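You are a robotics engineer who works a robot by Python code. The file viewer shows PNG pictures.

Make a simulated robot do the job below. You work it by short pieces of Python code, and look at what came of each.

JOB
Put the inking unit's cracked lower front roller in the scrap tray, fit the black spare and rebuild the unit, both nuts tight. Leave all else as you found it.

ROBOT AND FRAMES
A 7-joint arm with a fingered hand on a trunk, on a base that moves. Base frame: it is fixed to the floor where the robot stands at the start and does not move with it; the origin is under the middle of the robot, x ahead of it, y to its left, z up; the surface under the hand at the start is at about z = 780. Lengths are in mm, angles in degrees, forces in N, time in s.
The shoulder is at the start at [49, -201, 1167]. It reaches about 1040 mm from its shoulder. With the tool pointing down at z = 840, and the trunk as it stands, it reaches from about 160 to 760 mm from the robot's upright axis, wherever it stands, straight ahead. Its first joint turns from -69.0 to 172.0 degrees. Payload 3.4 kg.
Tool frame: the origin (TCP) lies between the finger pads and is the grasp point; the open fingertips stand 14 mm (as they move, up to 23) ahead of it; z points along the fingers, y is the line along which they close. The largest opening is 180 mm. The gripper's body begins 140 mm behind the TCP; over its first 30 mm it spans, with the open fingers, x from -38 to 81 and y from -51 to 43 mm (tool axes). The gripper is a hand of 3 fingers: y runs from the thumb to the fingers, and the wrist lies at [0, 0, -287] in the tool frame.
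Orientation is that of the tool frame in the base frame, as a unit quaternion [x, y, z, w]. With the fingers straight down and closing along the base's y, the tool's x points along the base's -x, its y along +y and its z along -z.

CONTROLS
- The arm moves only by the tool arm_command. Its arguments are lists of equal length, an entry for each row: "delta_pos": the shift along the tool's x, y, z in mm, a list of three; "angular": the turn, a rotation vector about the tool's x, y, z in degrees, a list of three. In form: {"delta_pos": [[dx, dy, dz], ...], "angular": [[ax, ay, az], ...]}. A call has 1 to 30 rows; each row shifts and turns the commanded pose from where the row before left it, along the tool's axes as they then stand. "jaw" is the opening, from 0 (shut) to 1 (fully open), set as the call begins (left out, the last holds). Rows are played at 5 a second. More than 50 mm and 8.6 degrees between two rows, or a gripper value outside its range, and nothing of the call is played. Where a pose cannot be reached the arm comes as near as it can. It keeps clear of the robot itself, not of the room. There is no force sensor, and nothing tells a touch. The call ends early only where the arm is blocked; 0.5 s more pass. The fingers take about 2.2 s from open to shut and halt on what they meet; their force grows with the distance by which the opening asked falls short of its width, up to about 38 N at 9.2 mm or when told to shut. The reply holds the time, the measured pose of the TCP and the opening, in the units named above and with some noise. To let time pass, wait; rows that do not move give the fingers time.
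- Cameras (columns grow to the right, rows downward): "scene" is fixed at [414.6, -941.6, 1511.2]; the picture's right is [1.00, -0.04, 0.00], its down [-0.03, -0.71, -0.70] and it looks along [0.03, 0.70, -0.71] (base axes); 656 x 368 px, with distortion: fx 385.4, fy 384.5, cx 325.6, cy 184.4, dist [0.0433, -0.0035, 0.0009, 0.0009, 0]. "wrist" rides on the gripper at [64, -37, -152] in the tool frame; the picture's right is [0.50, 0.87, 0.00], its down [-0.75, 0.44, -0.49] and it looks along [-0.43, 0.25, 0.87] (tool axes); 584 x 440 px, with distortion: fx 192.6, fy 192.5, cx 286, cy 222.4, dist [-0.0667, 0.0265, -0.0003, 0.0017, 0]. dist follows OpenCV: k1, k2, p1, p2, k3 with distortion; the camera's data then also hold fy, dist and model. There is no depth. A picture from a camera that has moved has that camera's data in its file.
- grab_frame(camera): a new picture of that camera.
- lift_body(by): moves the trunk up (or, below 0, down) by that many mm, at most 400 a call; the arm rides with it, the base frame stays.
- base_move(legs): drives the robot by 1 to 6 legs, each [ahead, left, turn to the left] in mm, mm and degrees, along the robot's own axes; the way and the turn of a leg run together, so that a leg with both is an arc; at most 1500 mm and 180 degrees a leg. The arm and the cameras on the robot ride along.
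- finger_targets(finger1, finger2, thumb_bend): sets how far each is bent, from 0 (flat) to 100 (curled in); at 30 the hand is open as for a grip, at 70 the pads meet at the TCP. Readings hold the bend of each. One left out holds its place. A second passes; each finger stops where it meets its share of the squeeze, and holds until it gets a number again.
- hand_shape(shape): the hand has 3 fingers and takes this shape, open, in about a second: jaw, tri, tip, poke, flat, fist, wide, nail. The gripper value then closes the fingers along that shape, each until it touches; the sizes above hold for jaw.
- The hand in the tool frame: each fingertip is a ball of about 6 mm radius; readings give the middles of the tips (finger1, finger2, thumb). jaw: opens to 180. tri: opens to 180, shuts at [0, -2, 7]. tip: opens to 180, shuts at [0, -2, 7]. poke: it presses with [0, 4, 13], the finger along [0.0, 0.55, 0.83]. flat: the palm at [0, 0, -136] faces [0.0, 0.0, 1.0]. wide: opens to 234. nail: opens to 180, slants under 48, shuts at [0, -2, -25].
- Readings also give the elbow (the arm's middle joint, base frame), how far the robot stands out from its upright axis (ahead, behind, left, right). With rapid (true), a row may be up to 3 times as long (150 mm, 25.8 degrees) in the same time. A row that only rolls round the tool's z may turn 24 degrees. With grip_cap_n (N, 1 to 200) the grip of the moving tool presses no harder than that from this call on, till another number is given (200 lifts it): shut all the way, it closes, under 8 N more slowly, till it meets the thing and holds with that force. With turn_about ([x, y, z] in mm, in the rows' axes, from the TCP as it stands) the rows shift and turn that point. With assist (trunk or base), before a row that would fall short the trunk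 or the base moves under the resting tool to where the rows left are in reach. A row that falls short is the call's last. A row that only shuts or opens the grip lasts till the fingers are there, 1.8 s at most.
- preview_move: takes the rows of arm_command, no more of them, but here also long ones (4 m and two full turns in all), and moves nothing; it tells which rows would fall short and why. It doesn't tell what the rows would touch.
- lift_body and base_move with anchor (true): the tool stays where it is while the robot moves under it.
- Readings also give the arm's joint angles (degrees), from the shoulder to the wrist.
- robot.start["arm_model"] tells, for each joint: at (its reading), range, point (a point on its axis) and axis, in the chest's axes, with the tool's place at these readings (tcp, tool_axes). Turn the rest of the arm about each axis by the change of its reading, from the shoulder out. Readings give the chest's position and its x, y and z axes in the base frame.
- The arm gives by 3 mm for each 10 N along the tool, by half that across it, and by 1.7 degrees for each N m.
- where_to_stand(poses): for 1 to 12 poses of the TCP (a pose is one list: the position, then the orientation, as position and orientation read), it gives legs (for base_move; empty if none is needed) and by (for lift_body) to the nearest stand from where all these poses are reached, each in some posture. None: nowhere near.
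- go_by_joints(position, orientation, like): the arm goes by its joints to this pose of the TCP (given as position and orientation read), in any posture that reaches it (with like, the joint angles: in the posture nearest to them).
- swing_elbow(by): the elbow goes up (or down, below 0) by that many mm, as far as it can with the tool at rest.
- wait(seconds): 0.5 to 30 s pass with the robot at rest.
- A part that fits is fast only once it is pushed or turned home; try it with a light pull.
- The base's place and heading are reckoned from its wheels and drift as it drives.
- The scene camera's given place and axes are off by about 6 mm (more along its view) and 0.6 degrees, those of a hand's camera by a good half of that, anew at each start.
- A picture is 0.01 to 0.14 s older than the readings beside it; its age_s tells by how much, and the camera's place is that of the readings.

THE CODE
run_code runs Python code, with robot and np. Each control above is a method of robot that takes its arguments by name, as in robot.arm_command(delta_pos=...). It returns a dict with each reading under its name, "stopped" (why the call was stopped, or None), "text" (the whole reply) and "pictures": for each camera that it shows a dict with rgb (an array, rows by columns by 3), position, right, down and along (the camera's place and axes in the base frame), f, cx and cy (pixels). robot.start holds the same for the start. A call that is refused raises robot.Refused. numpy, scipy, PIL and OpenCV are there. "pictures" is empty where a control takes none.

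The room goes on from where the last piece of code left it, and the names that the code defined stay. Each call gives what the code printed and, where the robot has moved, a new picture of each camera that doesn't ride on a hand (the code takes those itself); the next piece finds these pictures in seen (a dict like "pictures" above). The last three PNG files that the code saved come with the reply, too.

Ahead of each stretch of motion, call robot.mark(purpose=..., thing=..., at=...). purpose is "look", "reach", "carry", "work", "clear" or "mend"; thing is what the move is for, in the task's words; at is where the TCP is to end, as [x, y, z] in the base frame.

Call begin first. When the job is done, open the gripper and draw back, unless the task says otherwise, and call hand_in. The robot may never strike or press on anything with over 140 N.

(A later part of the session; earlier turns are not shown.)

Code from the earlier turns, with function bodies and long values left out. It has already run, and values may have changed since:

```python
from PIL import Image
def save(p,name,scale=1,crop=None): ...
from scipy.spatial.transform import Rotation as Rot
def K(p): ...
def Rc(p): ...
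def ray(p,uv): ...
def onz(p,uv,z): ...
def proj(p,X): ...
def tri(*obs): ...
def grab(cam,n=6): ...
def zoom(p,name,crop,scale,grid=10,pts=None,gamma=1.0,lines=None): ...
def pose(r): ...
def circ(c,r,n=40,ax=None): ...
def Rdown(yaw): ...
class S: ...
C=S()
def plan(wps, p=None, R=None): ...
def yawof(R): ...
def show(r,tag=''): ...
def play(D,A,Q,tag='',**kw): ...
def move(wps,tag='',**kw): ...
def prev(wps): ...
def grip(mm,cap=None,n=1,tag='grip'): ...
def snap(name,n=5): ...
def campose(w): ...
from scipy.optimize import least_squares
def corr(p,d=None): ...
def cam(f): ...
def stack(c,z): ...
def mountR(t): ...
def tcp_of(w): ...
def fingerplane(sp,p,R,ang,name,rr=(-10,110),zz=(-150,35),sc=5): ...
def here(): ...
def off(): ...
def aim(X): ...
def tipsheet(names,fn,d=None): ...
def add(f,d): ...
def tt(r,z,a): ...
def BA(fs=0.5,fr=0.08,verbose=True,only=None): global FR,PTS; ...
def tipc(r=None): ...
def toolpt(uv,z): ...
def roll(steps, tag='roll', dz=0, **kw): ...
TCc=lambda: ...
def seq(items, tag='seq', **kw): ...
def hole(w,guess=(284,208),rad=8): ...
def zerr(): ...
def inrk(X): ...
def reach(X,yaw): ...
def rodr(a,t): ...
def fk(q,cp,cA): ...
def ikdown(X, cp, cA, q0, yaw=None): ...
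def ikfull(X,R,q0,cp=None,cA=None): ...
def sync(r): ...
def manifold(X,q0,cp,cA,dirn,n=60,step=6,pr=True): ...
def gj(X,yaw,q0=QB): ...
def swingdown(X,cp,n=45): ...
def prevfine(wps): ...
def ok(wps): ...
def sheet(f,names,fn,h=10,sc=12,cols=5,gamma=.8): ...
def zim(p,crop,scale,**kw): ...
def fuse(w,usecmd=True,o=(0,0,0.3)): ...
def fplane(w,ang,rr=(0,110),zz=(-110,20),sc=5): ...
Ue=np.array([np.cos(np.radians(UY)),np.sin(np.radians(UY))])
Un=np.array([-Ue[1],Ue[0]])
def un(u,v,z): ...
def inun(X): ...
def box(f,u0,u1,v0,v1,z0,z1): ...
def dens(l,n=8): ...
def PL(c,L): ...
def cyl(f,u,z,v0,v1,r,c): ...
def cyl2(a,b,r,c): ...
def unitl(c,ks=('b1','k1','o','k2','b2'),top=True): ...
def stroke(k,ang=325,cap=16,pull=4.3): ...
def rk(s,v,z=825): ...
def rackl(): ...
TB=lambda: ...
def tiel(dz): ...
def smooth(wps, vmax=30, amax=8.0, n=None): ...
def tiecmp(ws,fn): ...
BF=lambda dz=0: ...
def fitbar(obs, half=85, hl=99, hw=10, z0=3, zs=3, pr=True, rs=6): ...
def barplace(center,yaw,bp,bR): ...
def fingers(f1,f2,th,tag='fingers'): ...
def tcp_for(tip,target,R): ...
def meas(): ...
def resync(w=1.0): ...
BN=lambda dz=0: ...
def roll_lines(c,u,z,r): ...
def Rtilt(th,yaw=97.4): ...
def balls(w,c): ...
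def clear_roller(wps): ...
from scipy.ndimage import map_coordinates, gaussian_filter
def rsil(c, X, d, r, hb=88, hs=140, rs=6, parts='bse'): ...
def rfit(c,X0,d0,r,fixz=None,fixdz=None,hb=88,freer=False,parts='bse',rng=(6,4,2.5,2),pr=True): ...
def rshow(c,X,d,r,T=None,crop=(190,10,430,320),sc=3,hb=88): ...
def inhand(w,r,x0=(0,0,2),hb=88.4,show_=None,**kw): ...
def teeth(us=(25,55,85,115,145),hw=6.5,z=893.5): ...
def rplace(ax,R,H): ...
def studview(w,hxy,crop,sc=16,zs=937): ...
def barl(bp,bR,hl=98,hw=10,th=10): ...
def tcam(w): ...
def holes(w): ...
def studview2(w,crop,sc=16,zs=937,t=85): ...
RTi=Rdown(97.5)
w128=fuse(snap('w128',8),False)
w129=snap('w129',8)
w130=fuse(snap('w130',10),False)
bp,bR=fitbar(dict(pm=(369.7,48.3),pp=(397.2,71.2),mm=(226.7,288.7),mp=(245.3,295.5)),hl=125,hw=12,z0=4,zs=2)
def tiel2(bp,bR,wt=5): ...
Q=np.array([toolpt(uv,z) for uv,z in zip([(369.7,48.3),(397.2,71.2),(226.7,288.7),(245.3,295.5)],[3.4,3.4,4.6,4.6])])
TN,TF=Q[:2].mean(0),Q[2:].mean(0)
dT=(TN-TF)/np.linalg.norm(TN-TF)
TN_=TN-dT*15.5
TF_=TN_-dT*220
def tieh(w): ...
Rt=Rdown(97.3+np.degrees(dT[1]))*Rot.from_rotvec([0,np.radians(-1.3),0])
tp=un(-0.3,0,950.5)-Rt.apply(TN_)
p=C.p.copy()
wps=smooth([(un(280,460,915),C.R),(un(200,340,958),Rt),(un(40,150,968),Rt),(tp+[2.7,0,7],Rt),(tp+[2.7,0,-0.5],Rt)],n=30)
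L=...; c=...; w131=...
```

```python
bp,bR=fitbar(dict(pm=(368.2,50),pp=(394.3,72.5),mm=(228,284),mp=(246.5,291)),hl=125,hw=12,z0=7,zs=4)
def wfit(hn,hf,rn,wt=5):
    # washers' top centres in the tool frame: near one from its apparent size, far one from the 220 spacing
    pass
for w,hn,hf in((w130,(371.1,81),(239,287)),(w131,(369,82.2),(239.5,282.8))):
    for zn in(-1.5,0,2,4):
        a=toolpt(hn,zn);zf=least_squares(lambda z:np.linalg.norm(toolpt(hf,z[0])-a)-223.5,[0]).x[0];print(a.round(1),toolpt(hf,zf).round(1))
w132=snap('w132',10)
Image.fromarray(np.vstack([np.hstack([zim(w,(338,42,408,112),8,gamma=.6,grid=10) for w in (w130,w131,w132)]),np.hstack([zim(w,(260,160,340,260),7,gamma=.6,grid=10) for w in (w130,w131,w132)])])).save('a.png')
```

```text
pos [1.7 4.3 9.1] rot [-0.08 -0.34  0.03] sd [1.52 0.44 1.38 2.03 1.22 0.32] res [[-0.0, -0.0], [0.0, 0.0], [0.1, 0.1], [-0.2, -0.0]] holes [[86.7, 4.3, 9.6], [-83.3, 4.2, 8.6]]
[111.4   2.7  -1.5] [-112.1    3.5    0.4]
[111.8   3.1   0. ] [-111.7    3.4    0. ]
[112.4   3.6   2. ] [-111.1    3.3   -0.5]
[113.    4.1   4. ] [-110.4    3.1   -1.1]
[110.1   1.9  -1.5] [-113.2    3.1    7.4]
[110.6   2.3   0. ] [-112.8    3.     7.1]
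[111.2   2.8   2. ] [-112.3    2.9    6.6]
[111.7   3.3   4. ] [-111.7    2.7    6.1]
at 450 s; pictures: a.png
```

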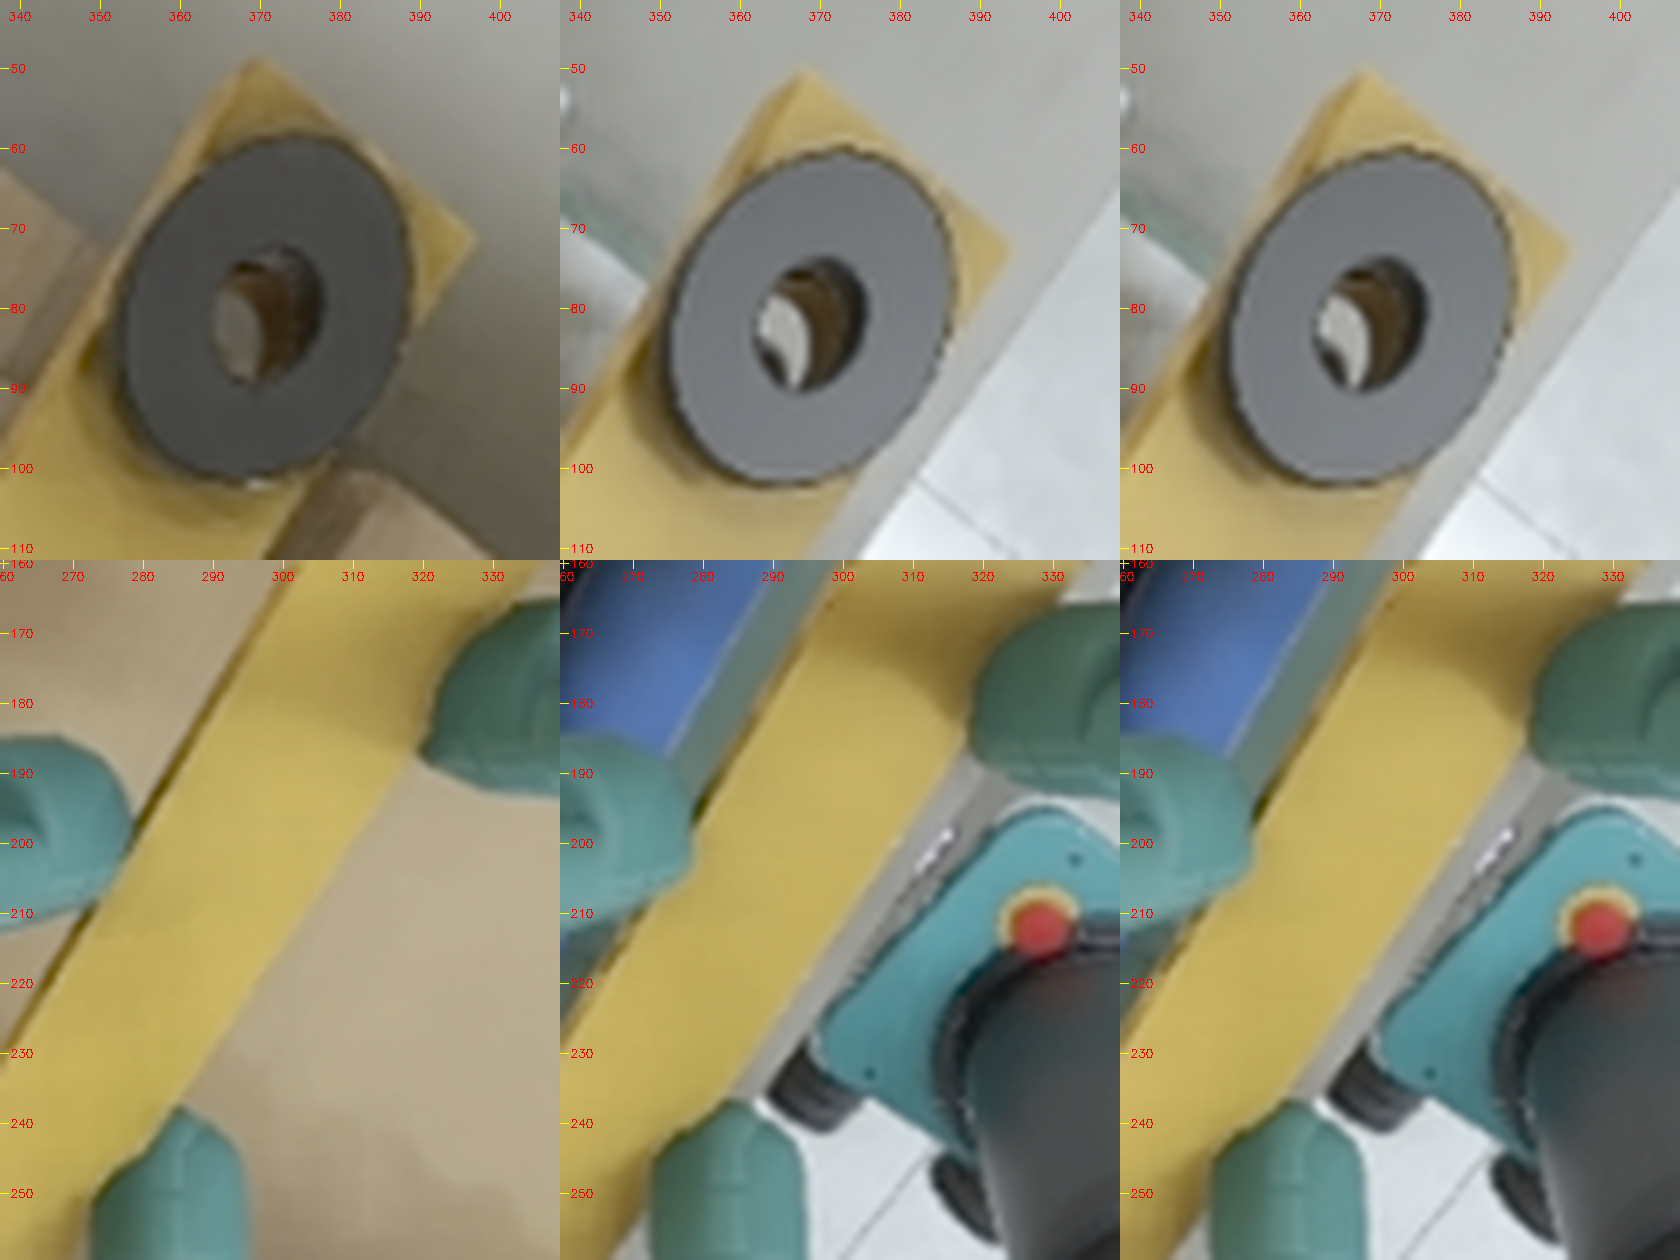

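```python
def tieholes(px,zn,zf):
    global TN_,TF_
    Q=np.array([toolpt(uv,z) for uv,z in zip(px,[zn,zn,zf,zf])]);TN,TF=Q[:2].mean(0),Q[2:].mean(0);Lg=np.linalg.norm(TN-TF);dT=(TN-TF)/Lg;M=(TN+TF)/2
    TN_=M+dT*110.6;TF_=M-dT*110.6;print('len %.1f wid %.1f %.1f'%(Lg,np.linalg.norm(Q[0]-Q[1]),np.linalg.norm(Q[2]-Q[3])),TN_.round(1),TF_.round(1))
tieholes([(371.3,47.5),(398.2,71),(225.7,289),(244.5,295.7)],3.6,3.6)
tieholes([(368.2,50),(394.3,72.5),(228,284),(246.5,291)],8.0,11.0)
tieh(w131);print(inun(meas()).round(1),inun(tcp_of(w131)[0]).round(1))
def tview(w,sc=22,crop=(352,68,384,100)):
    c=tcam(w);pp,RR=tcp_of(w);gap=(pp+RR.apply(TN_))[2]-937
    return zim(c,crop,sc,grid=5,gamma=.6,lines=PL(c,[circ(TN_+[0,0,gap],3.3),circ(TN_+[0,0,8],4.65),circ(TN_,4.65)]))
Image.fromarray(np.hstack([tview(w131),zim(w132,(352,68,384,100),22,grid=5,gamma=.6)])).save('a.png')
c=cam(w131);zoom(c,'b.png',(200,20,420,310),4,grid=20,lines=PL(c,L))
```

```text
len 253.3 wid 23.8 24.3 [110.2   4.    3.6] [-111.     4.     3.6]
len 252.4 wid 23.7 24.8 [110.4   3.9   8.2] [-110.8    4.8   10.8]
tie holes [[0.9, -0.6, 946.4], [1.3, 220.6, 948.4]] [[37.0, 20.8, 8.0], [-35.6, 19.5, 8.2], [0.3, -12.3, 7.4]]
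[  5.5 109.6 956.9] [  5.5 109.6 956.9]
at 450 s; pictures: a.png, b.png
```

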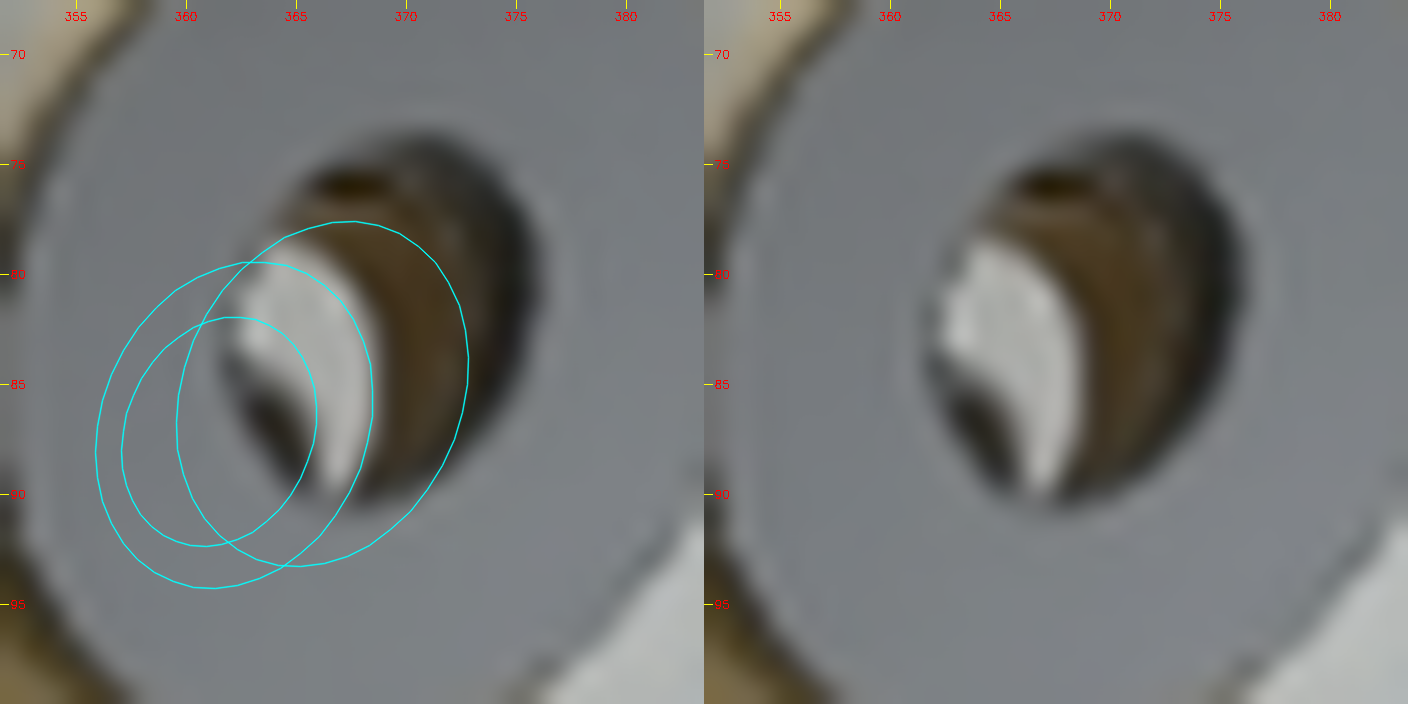

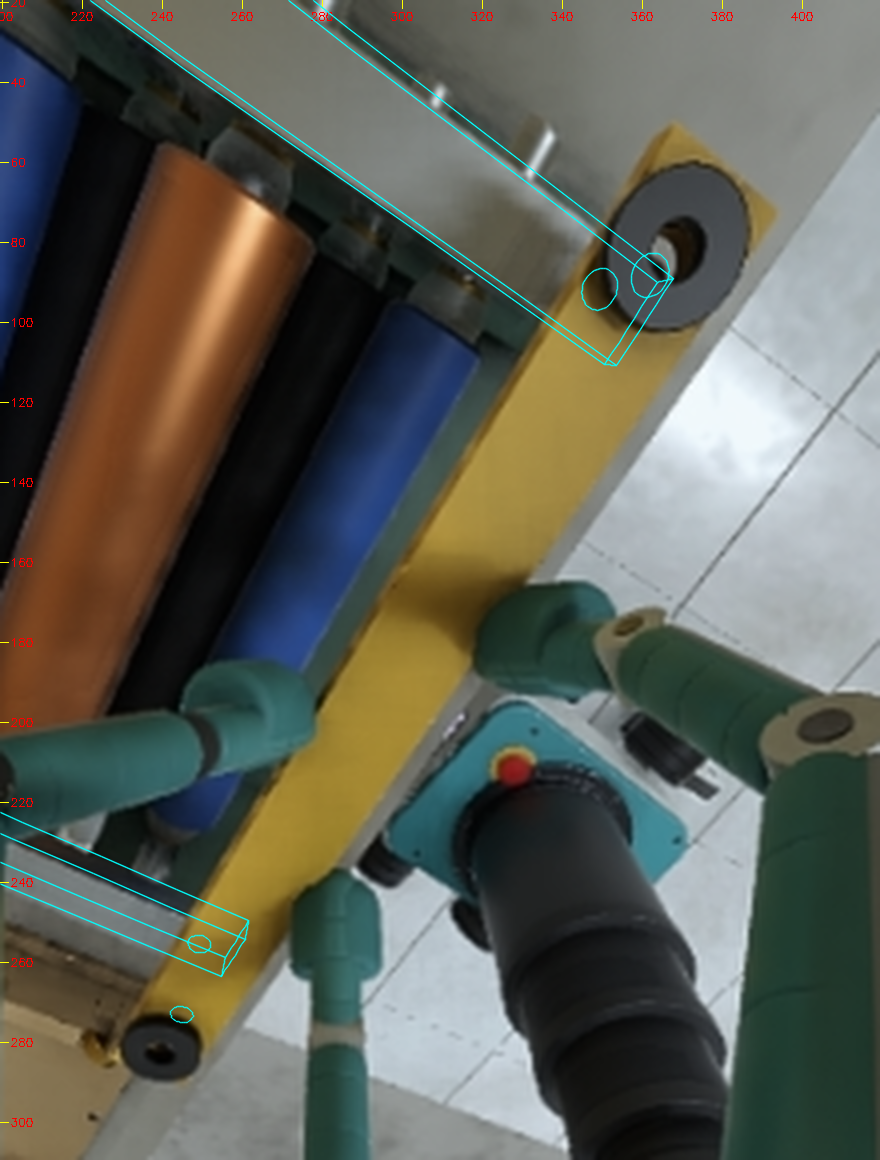

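```python
robot.mark(purpose='work',thing='yellow tie with washers',at=list(map(float,un(4.3,111,921))))
TN_=TN_+[0.6,0,0];TF_=TN_+(TF_-TN_)/np.linalg.norm(TF_-TN_)*220.3
p=C.p.copy()+np.r_[Ue,0]*-1.0+np.r_[Un,0]*1.7
move([(p,C.R,1.0)],'trim');w133=fuse(snap('w133',10),False);tieh(w133)
Image.fromarray(np.hstack([tview(w131,18),tview(w133,18),zim(w133,(225,268,257,300),18,grid=5,gamma=.6)])).save('a.png')
```

```text
trim t 450.6 p [ 403.7 -176.8  957. ] err [-0.9  0.3  1. ] rerr [-0.09  0.16  0.12] yaw 97.1 gap 34.1 bend [54.0, 55.0, 68.0] J [93.8, 57.0, -75.3, 121.2, -83.3, 101.0, 57.7] 
tie holes [[0.5, 1.0, 947.1], [1.1, 221.3, 949.1]] [[37.0, 20.8, 8.0], [-35.6, 19.5, 8.2], [0.3, -12.3, 7.4]]
at 451 s; pictures: scene, a.png
```

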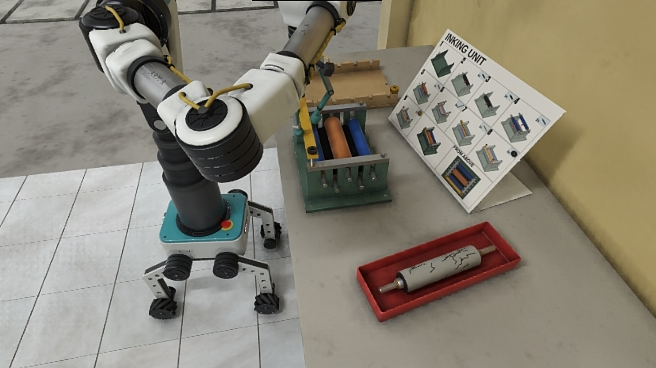

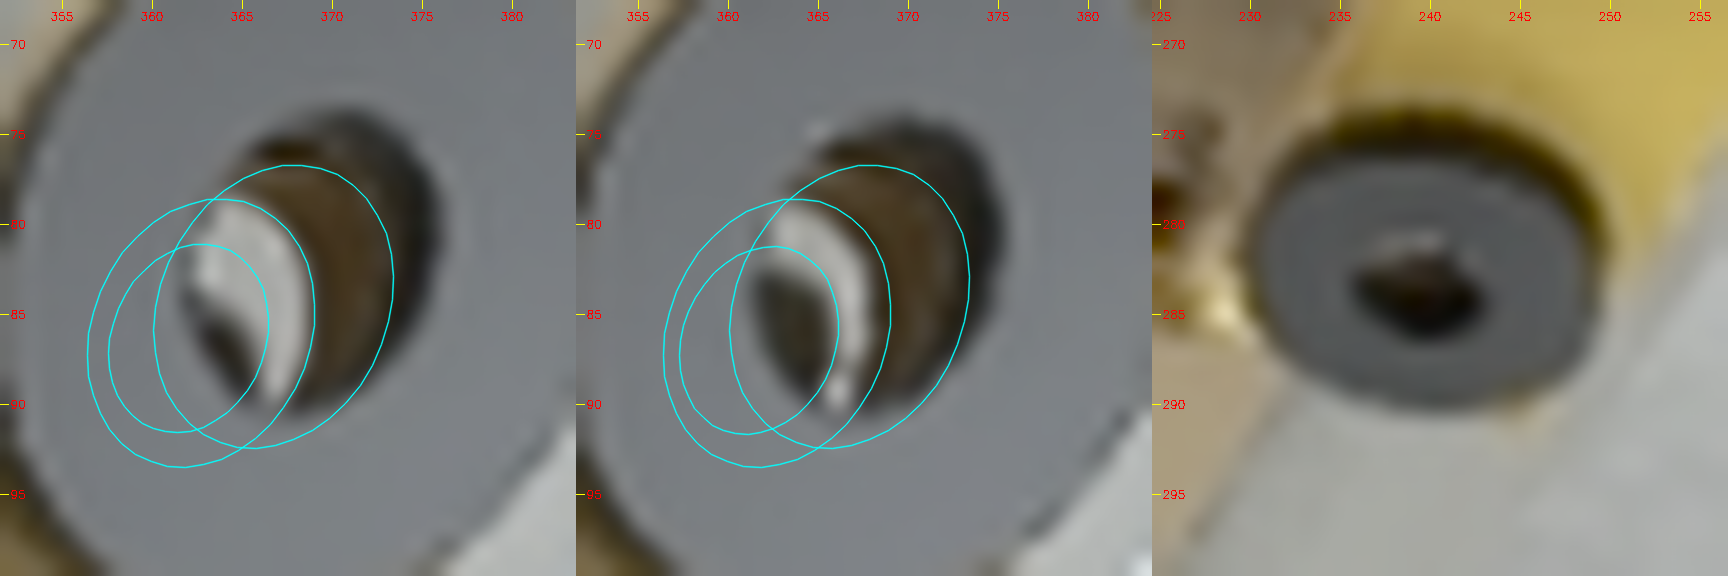

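```python
p=C.p.copy()+np.r_[Ue,0]*-0.9
move([(p,C.R,1.0),(p+[0,0,-7],C.R,1.4)],'enter');w134=fuse(snap('w134',10),False);tieh(w134);print(zerr())
Image.fromarray(np.vstack([np.hstack([zim(w,(338,42,408,112),9,gamma=.6,grid=10) for w in (w133,w134)]),np.hstack([zim(w,(218,255,263,300),14,gamma=.6,grid=10) for w in (w133,w134)])])).save('a.png')
s22=grab('scene',6);zoom(s22,'b.png',(270,70,390,190),8,grid=20)
```

```text
enter t 452.1 p [ 402.  -178.9  950.9] err [-1.7 -1.7  1.9] rerr [-0.01  0.08  0.12] yaw 97.1 gap 34.1 bend [54.0, 55.0, 68.0] J [93.1, 57.3, -75.5, 121.6, -83.9, 100.4, 57.7] 
tie holes [[-1.0, -0.5, 940.2], [-0.8, 219.8, 942.7]] [[37.0, 20.8, 8.0], [-35.6, 19.5, 8.2], [0.3, -12.3, 7.4]]
2.0239429429910842
at 452 s; pictures: scene, a.png, b.png
```

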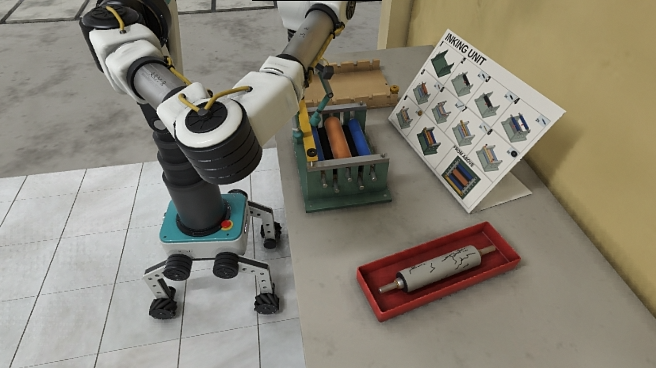

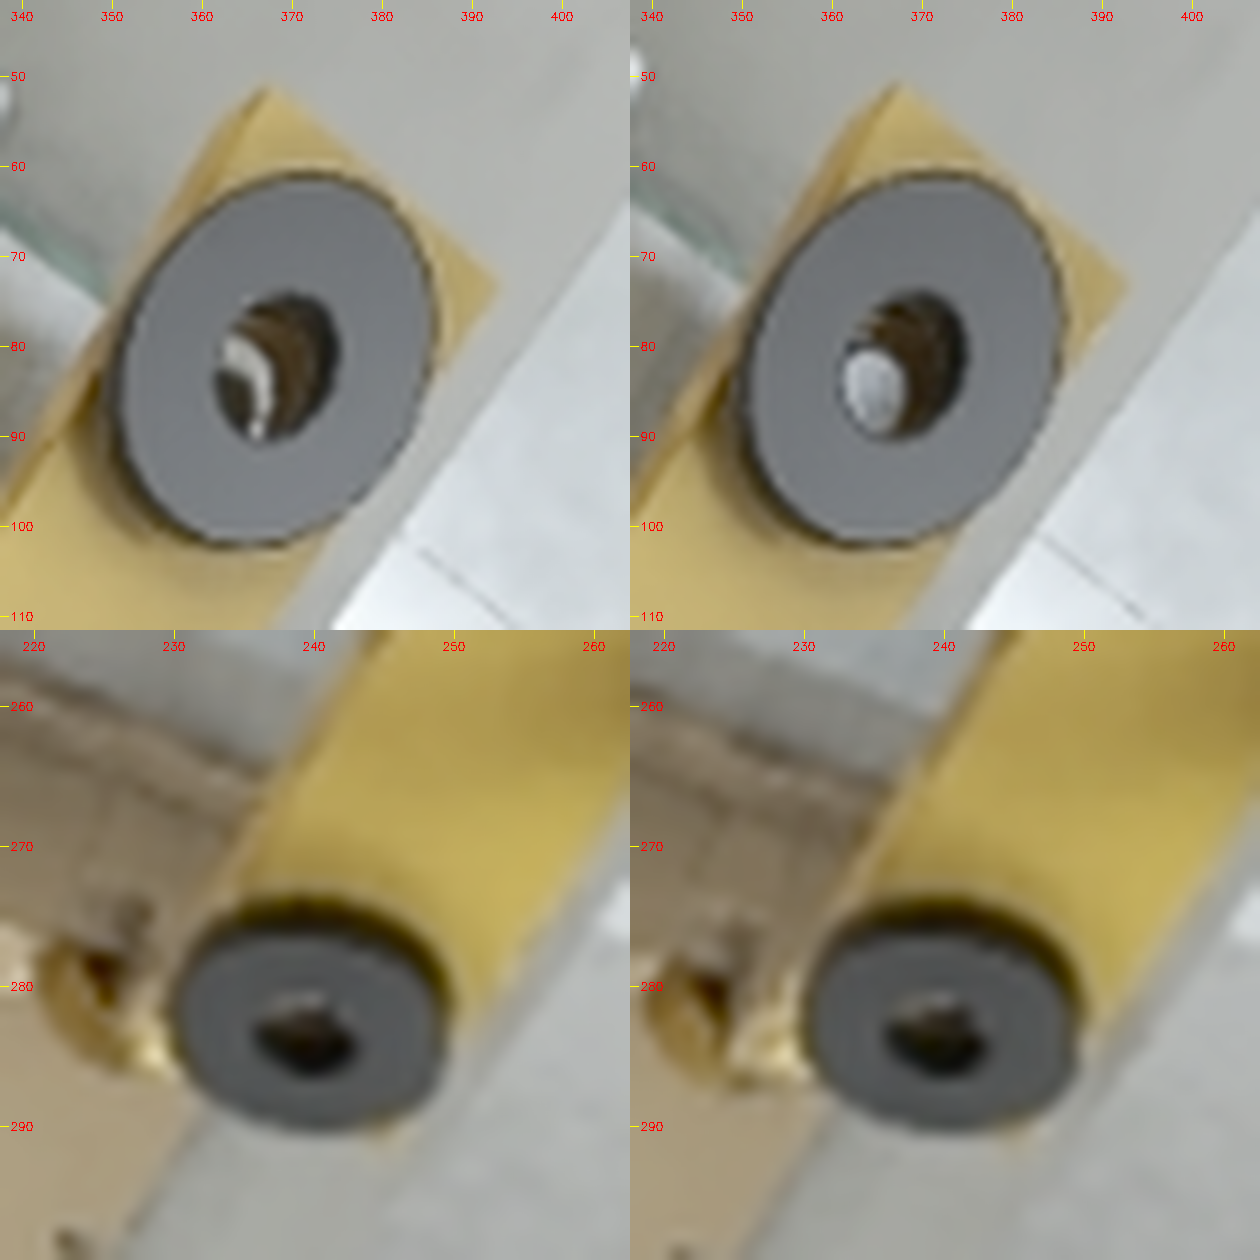

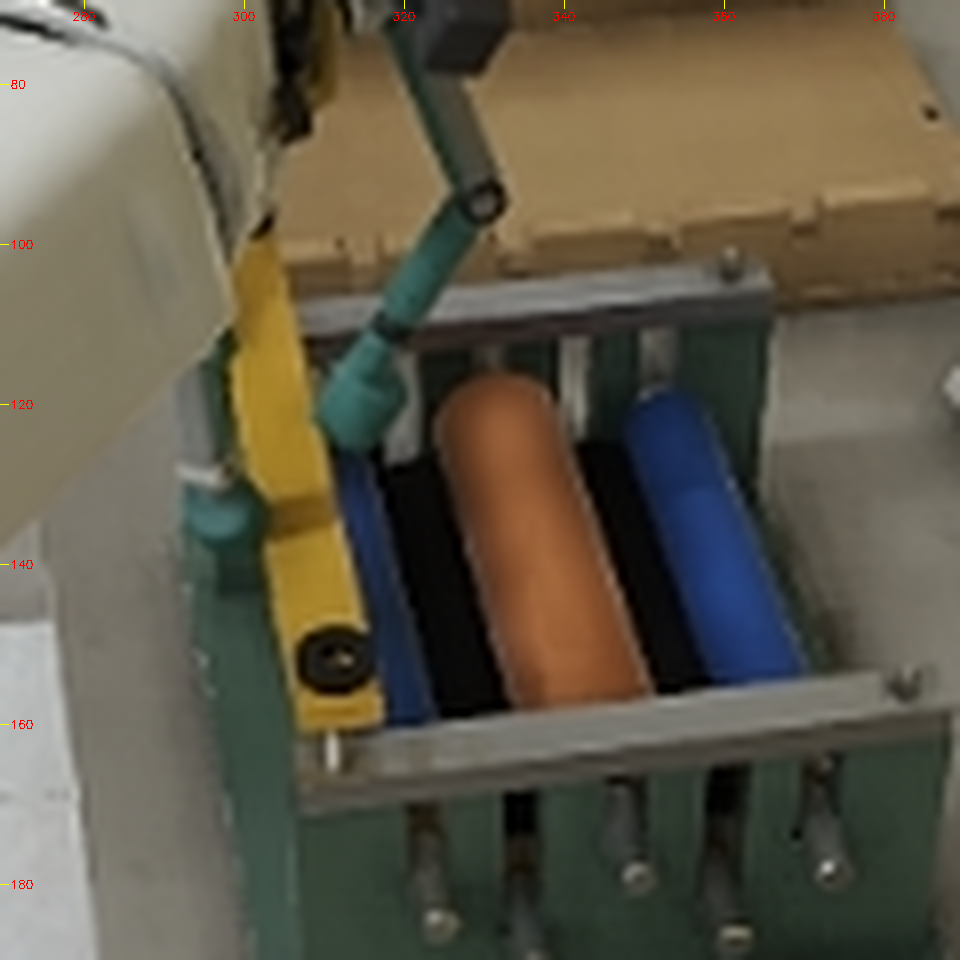

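```python
p=C.p.copy()+np.r_[Ue,0]*0.3+np.r_[Un,0]*0.3
move([(p+[0,0,-12],C.R,1.7)],'down');w135=fuse(snap('w135',10),False);tieh(w135);print(zerr())
Image.fromarray(np.vstack([np.hstack([zim(w,(338,42,408,112),9,gamma=.6,grid=10) for w in (w134,w135)]),np.hstack([zim(w,(218,255,263,300),14,gamma=.6,grid=10) for w in (w134,w135)])])).save('a.png')
```

```text
down t 454.0 p [ 402.7 -177.5  938.2] err [-1.3 -0.7  1.2] rerr [-0.25  0.15  0.19] yaw 97.1 gap 34.1 bend [54.0, 55.0, 68.0] J [91.8, 57.3, -76.2, 122.0, -85.4, 99.4, 57.8] 
tie holes [[-0.6, 0.8, 927.2], [-0.6, 221.1, 928.9]] [[37.0, 20.8, 8.0], [-35.6, 19.5, 8.2], [0.3, -12.3, 7.4]]
0.5739761010403299
at 454 s; pictures: scene, a.png
```

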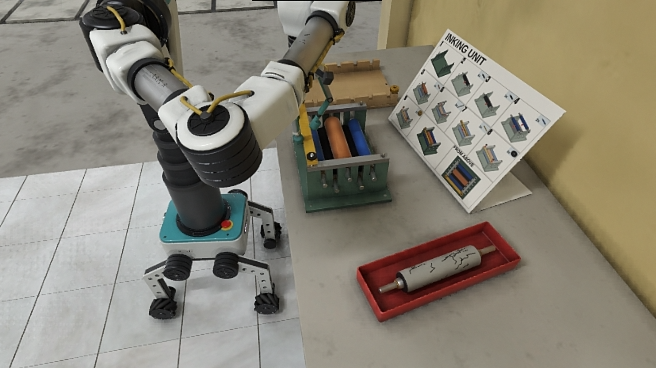

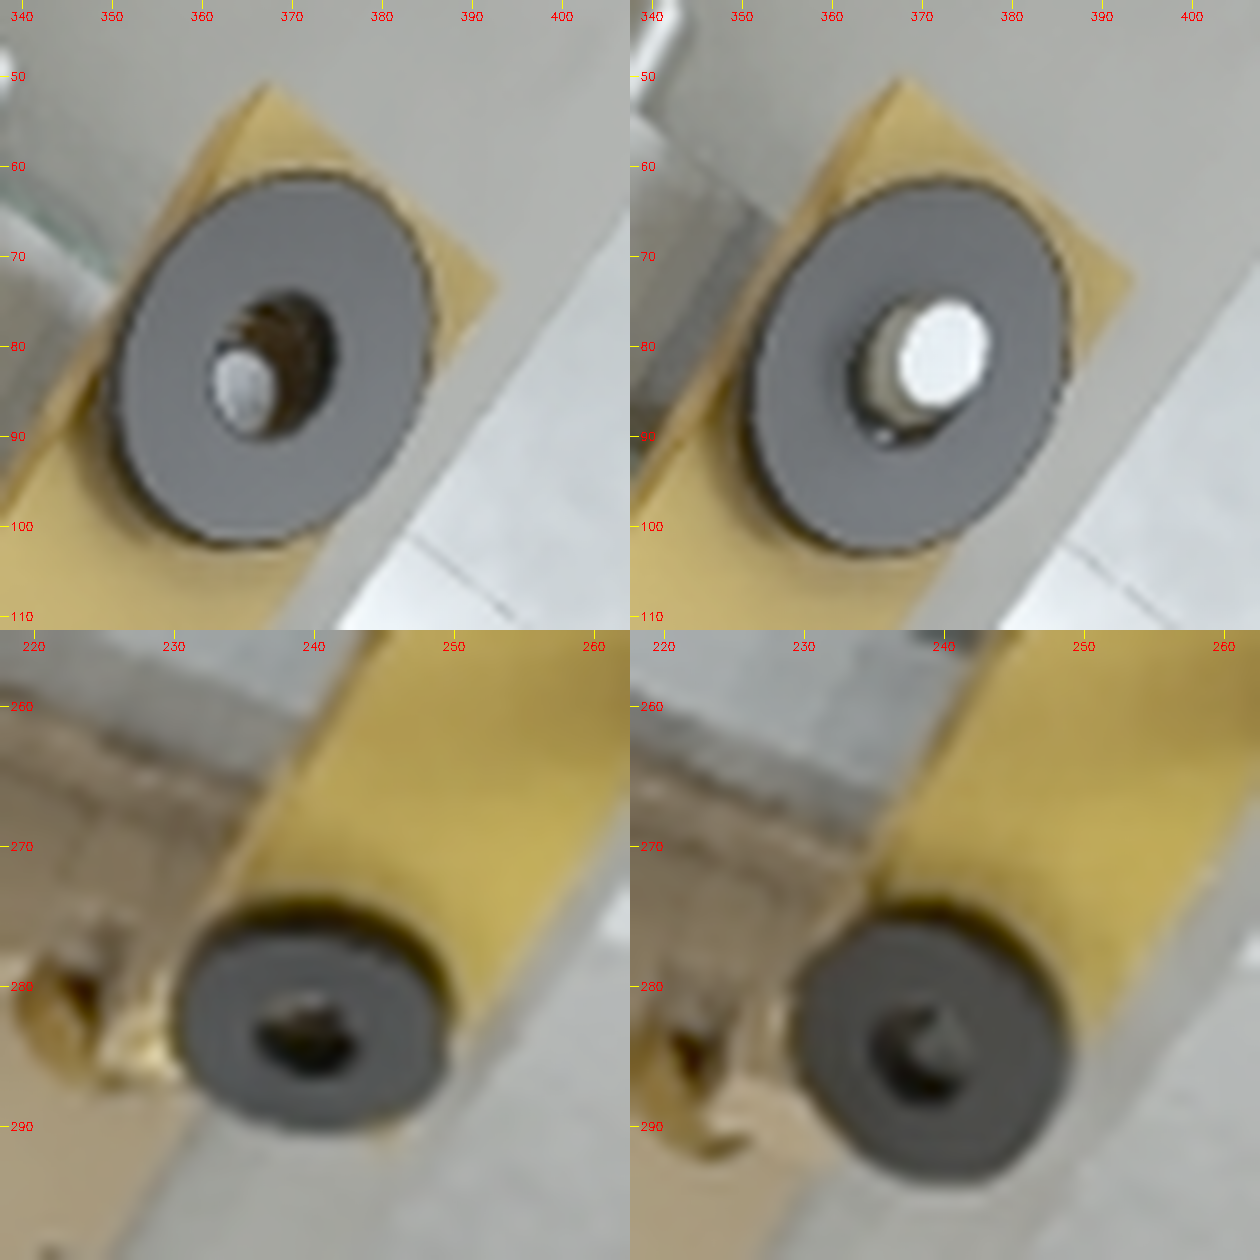

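```python
w136=fuse(snap('w136',16),False)
def wring(c,X,n,r=12,t=5.5): return [circ(X,r,ax=n),circ(X,4.65,ax=n),circ(X-n*t,r,ax=n)]
def wfit(c,X0,n0,r=12,rng=(3,2,1.5),inner=True,fixz=None):
    im=gaussian_filter(np.sqrt(c['rgb'].astype(float)+4),(.5,.5,0));x=np.r_[X0,n0[:2]]
    def pts(x):
        n=np.r_[x[3:],np.sqrt(1-x[3]**2-x[4]**2)];e1=np.cross(n,[0,1,0]);e1/=np.linalg.norm(e1);e2=np.cross(n,e1);a=np.linspace(0,2*np.pi,36,endpoint=False);D=np.cos(a)[:,None]*e1+np.sin(a)[:,None]*e2
        v=c['position']-x[:3];P=x[:3]+D*r-n*5.5*((D@v)>0)[:,None];return P,D,n
    for R_ in rng:
        P,N,_=pts(x);U=proj(c,P);n=proj(c,P+N)-U;n/=np.linalg.norm(n,axis=1)[:,None]
        s=np.arange(-R_-.5,R_+.6,.25);Q=U[:,None]+n[:,None]*s[None,:,None]
        V=np.stack([map_coordinates(im[...,k],[Q[...,1],Q[...,0]],order=1) for k in range(3)],-1).mean(2);G=V[:,4:]-V[:,:-4];sm=s[2:-2];T=U+n*sm[G.argmax(1)][:,None]
        o=least_squares(lambda x:np.r_[((proj(c,pts(x)[0])-T)*n).sum(1)/.3,(x[:3]-X0)/[4,4,fixz or 2]],x,loss='cauchy');x=o.x
    n=pts(x)[2];print('centre',inun(x[:3]).round(1),'normal u,v',np.degrees(np.arcsin([n[:2]@Ue,n[:2]@Un])).round(1));return x[:3],n
ims=[]
for w,X0,n0 in((w134,un(0,220,948),np.array([0,0,1.])),(w136,un(0,217,940),np.r_[-Un*.4,.9])):
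    c=cam(w);X,n=wfit(c,X0,n0)
    ims.append(zim(c,(222,266,258,302),24,gamma=.55,grid=5,lines=PL(c,wring(c,X,n)+[circ(un(0,220.3,937),3.2)])))
Image.fromarray(np.vstack([np.hstack(ims),np.hstack([zim(w,(222,266,258,302),24,gamma=.5,grid=5) for w in(w134,w136)])])).save('a.png')
s23=grab('scene',10);zoom(s23,'b.png',(285,75,325,115),20,grid=10,gamma=.7)
```

```text
code176:7: RuntimeWarning: invalid value encountered in sqrt
  n=np.r_[x[3:],np.sqrt(1-x[3]**2-x[4]**2)];e1=np.cross(n,[0,1,0]);e1/=np.linalg.norm(e1);e2=np.cross(n,e1);a=np.linspace(0,2*np.pi,36,endpoint=False);D=np.cos(a)[:,None]*e1+np.sin(a)[:,None]*e2
centre [  0.  225.9 945.8] normal u,v [-1.9  0.8]
centre [  2.9 215.8 942.3] normal u,v [ -3.6 -42.9]
at 454 s; pictures: a.png, b.png
```

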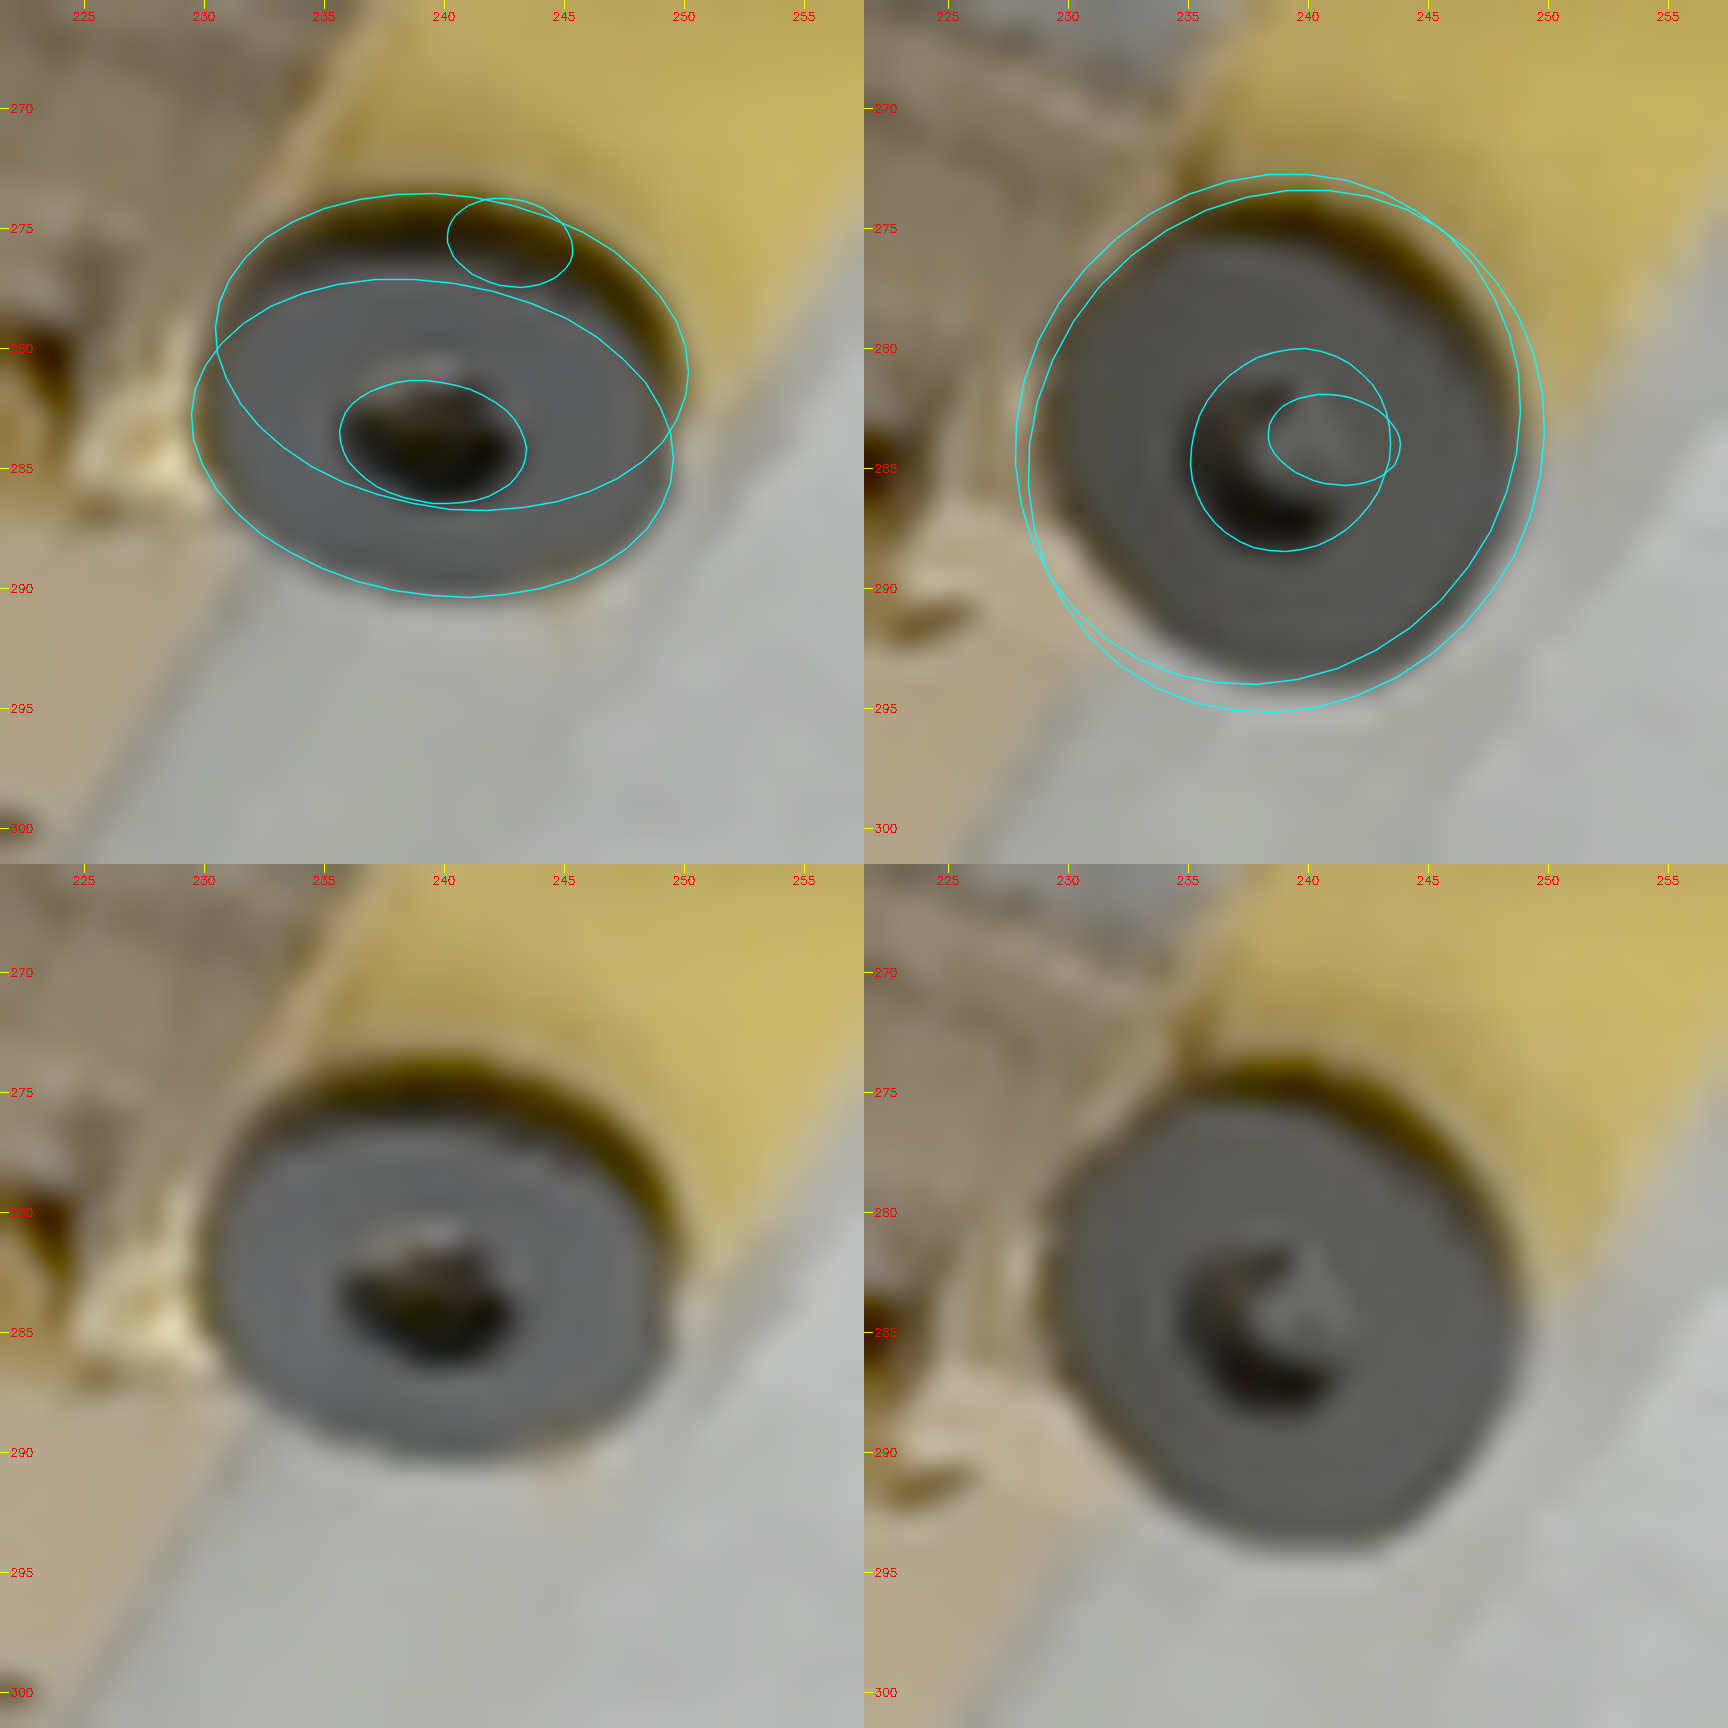

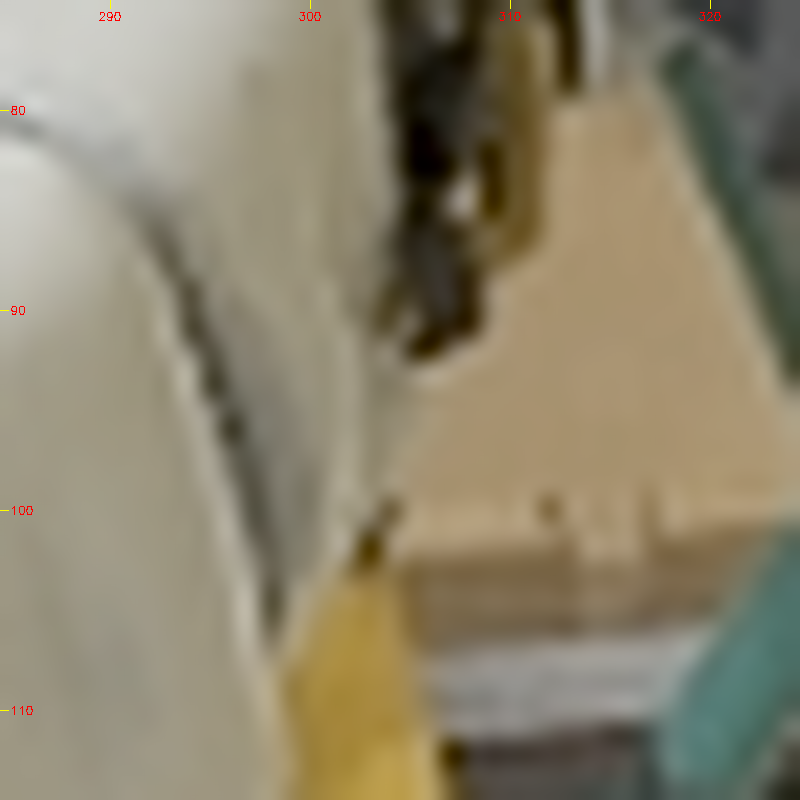

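```python
robot.mark(purpose='mend',thing='far washer on the tie',at=list(map(float,meas()+[0,0,8.5])))
p=C.p.copy()
move([(p+[0,0,9],C.R,1.5)],'raise');w137=fuse(snap('w137',12),False);tieh(w137)
Image.fromarray(np.vstack([np.hstack([zim(w,(338,42,408,112),8,gamma=.6,grid=10) for w in (w134,w136,w137)]),np.hstack([zim(w,(222,262,262,302),14,gamma=.55,grid=5) for w in (w134,w136,w137)])])).save('a.png')
```

```text
raise t 455.7 p [ 401.6 -177.5  945.7] err [-2.4 -0.7 -0.3] rerr [-0.09  0.16  0.28] yaw 97.2 gap 34.1 bend [54.0, 55.0, 68.0] J [92.6, 57.2, -75.5, 121.8, -84.4, 100.2, 57.9] 
tie holes [[-1.5, 0.4, 935.4], [-1.5, 220.7, 937.6]] [[37.0, 20.8, 8.0], [-35.6, 19.5, 8.2], [-1.0, -12.5, 7.4]]
at 456 s; pictures: scene, a.png
```

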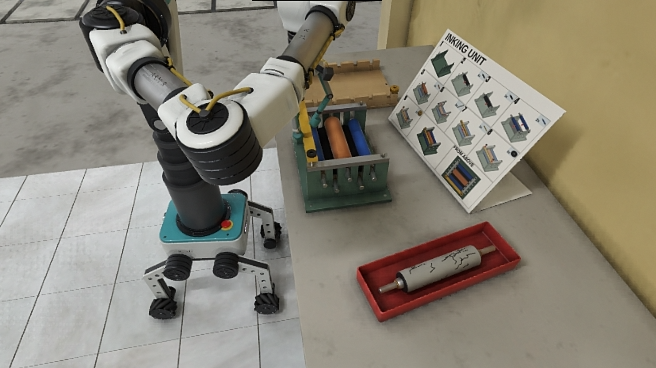

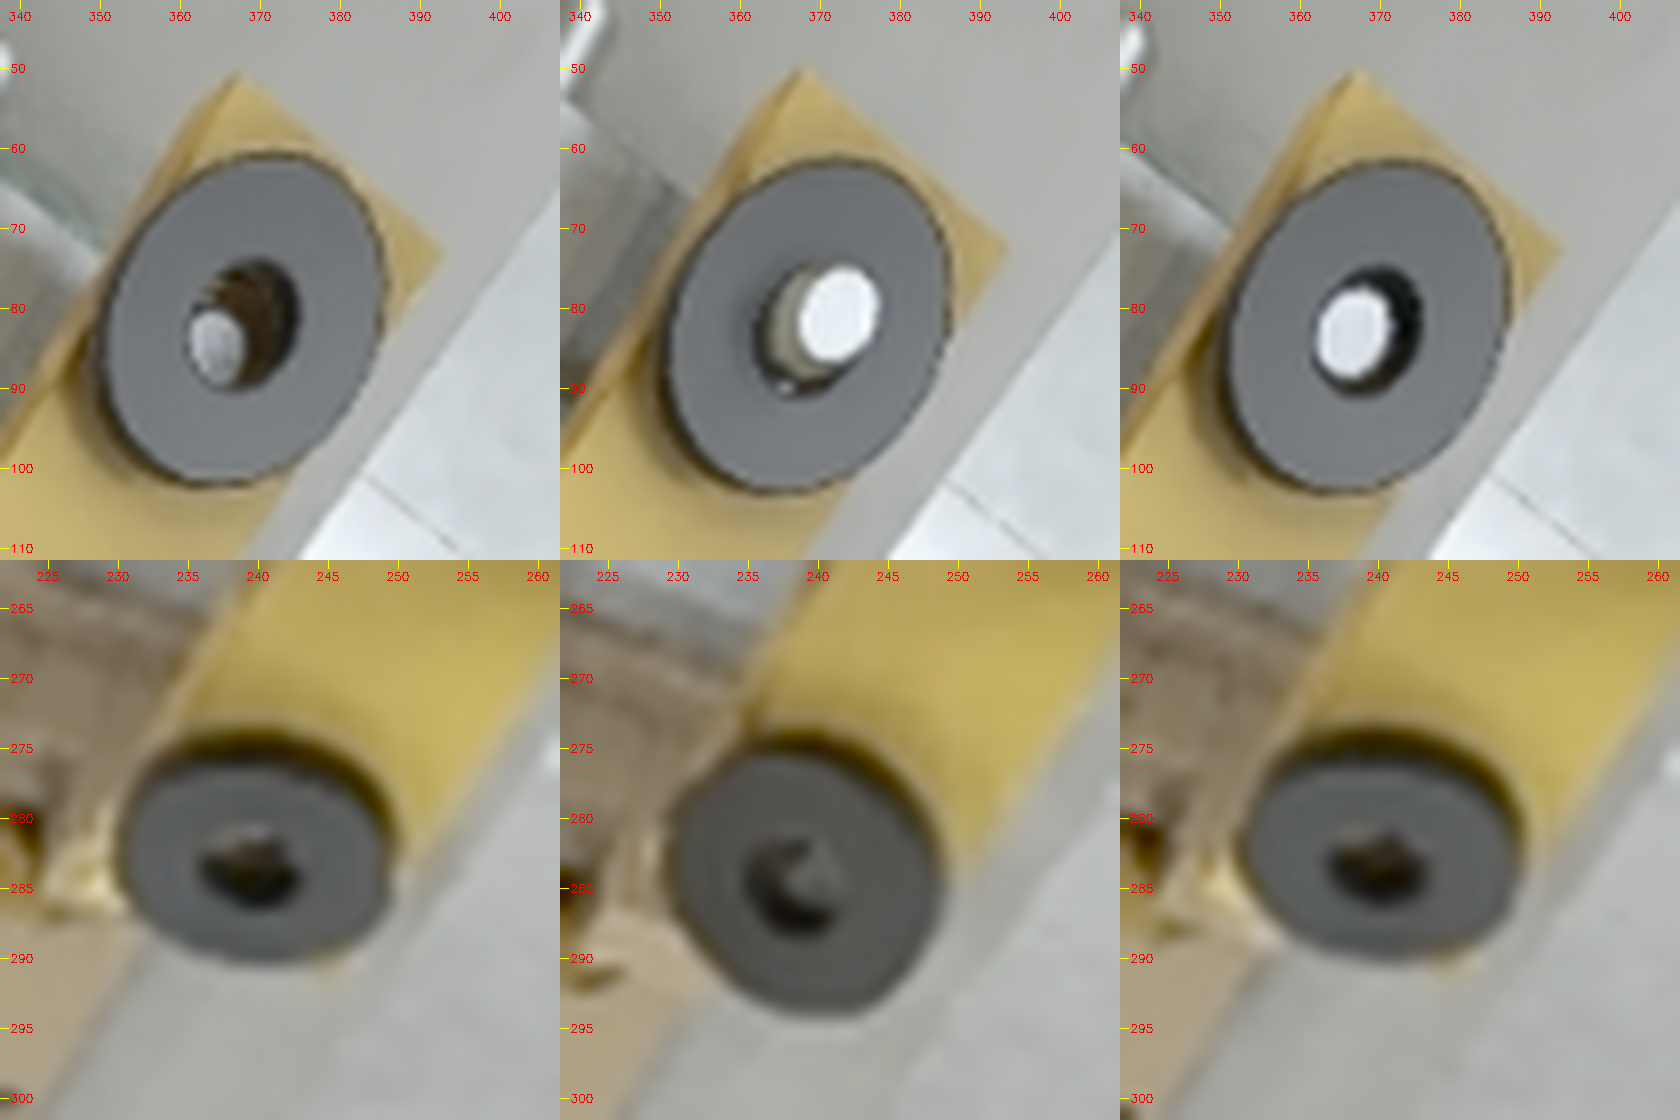

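```python
Rz=Rot.from_rotvec([0,0,np.radians(0.3)]);piv=C.p+C.R.apply(TN_)
p=piv+Rz.apply(C.p-piv);R_=Rz*C.R
move([(p,R_,2),(p+[0,0,-5],R_,1.0)],'retry');w138=fuse(snap('w138',12),False);tieh(w138)
Image.fromarray(np.vstack([np.hstack([zim(w,(338,42,408,112),8,gamma=.6,grid=10) for w in (w137,w138)]),np.hstack([zim(w,(222,262,262,302),14,gamma=.55,grid=5) for w in (w137,w138)])])).save('a.png')
```

```text
retry t 457.2 p [ 402.2 -177.5  941.7] err [-1.2 -0.6  0.7] rerr [0.06 0.32 0.47] yaw 97.7 gap 34.1 bend [54.0, 55.0, 68.0] J [92.0, 57.4, -75.7, 122.0, -84.8, 99.8, 57.2] 
tie holes [[0.1, 0.4, 931.4], [-1.7, 220.7, 934.1]] [[37.0, 20.8, 8.0], [-35.6, 19.5, 8.2], [-1.0, -12.5, 7.4]]
at 457 s; pictures: scene, a.png
```

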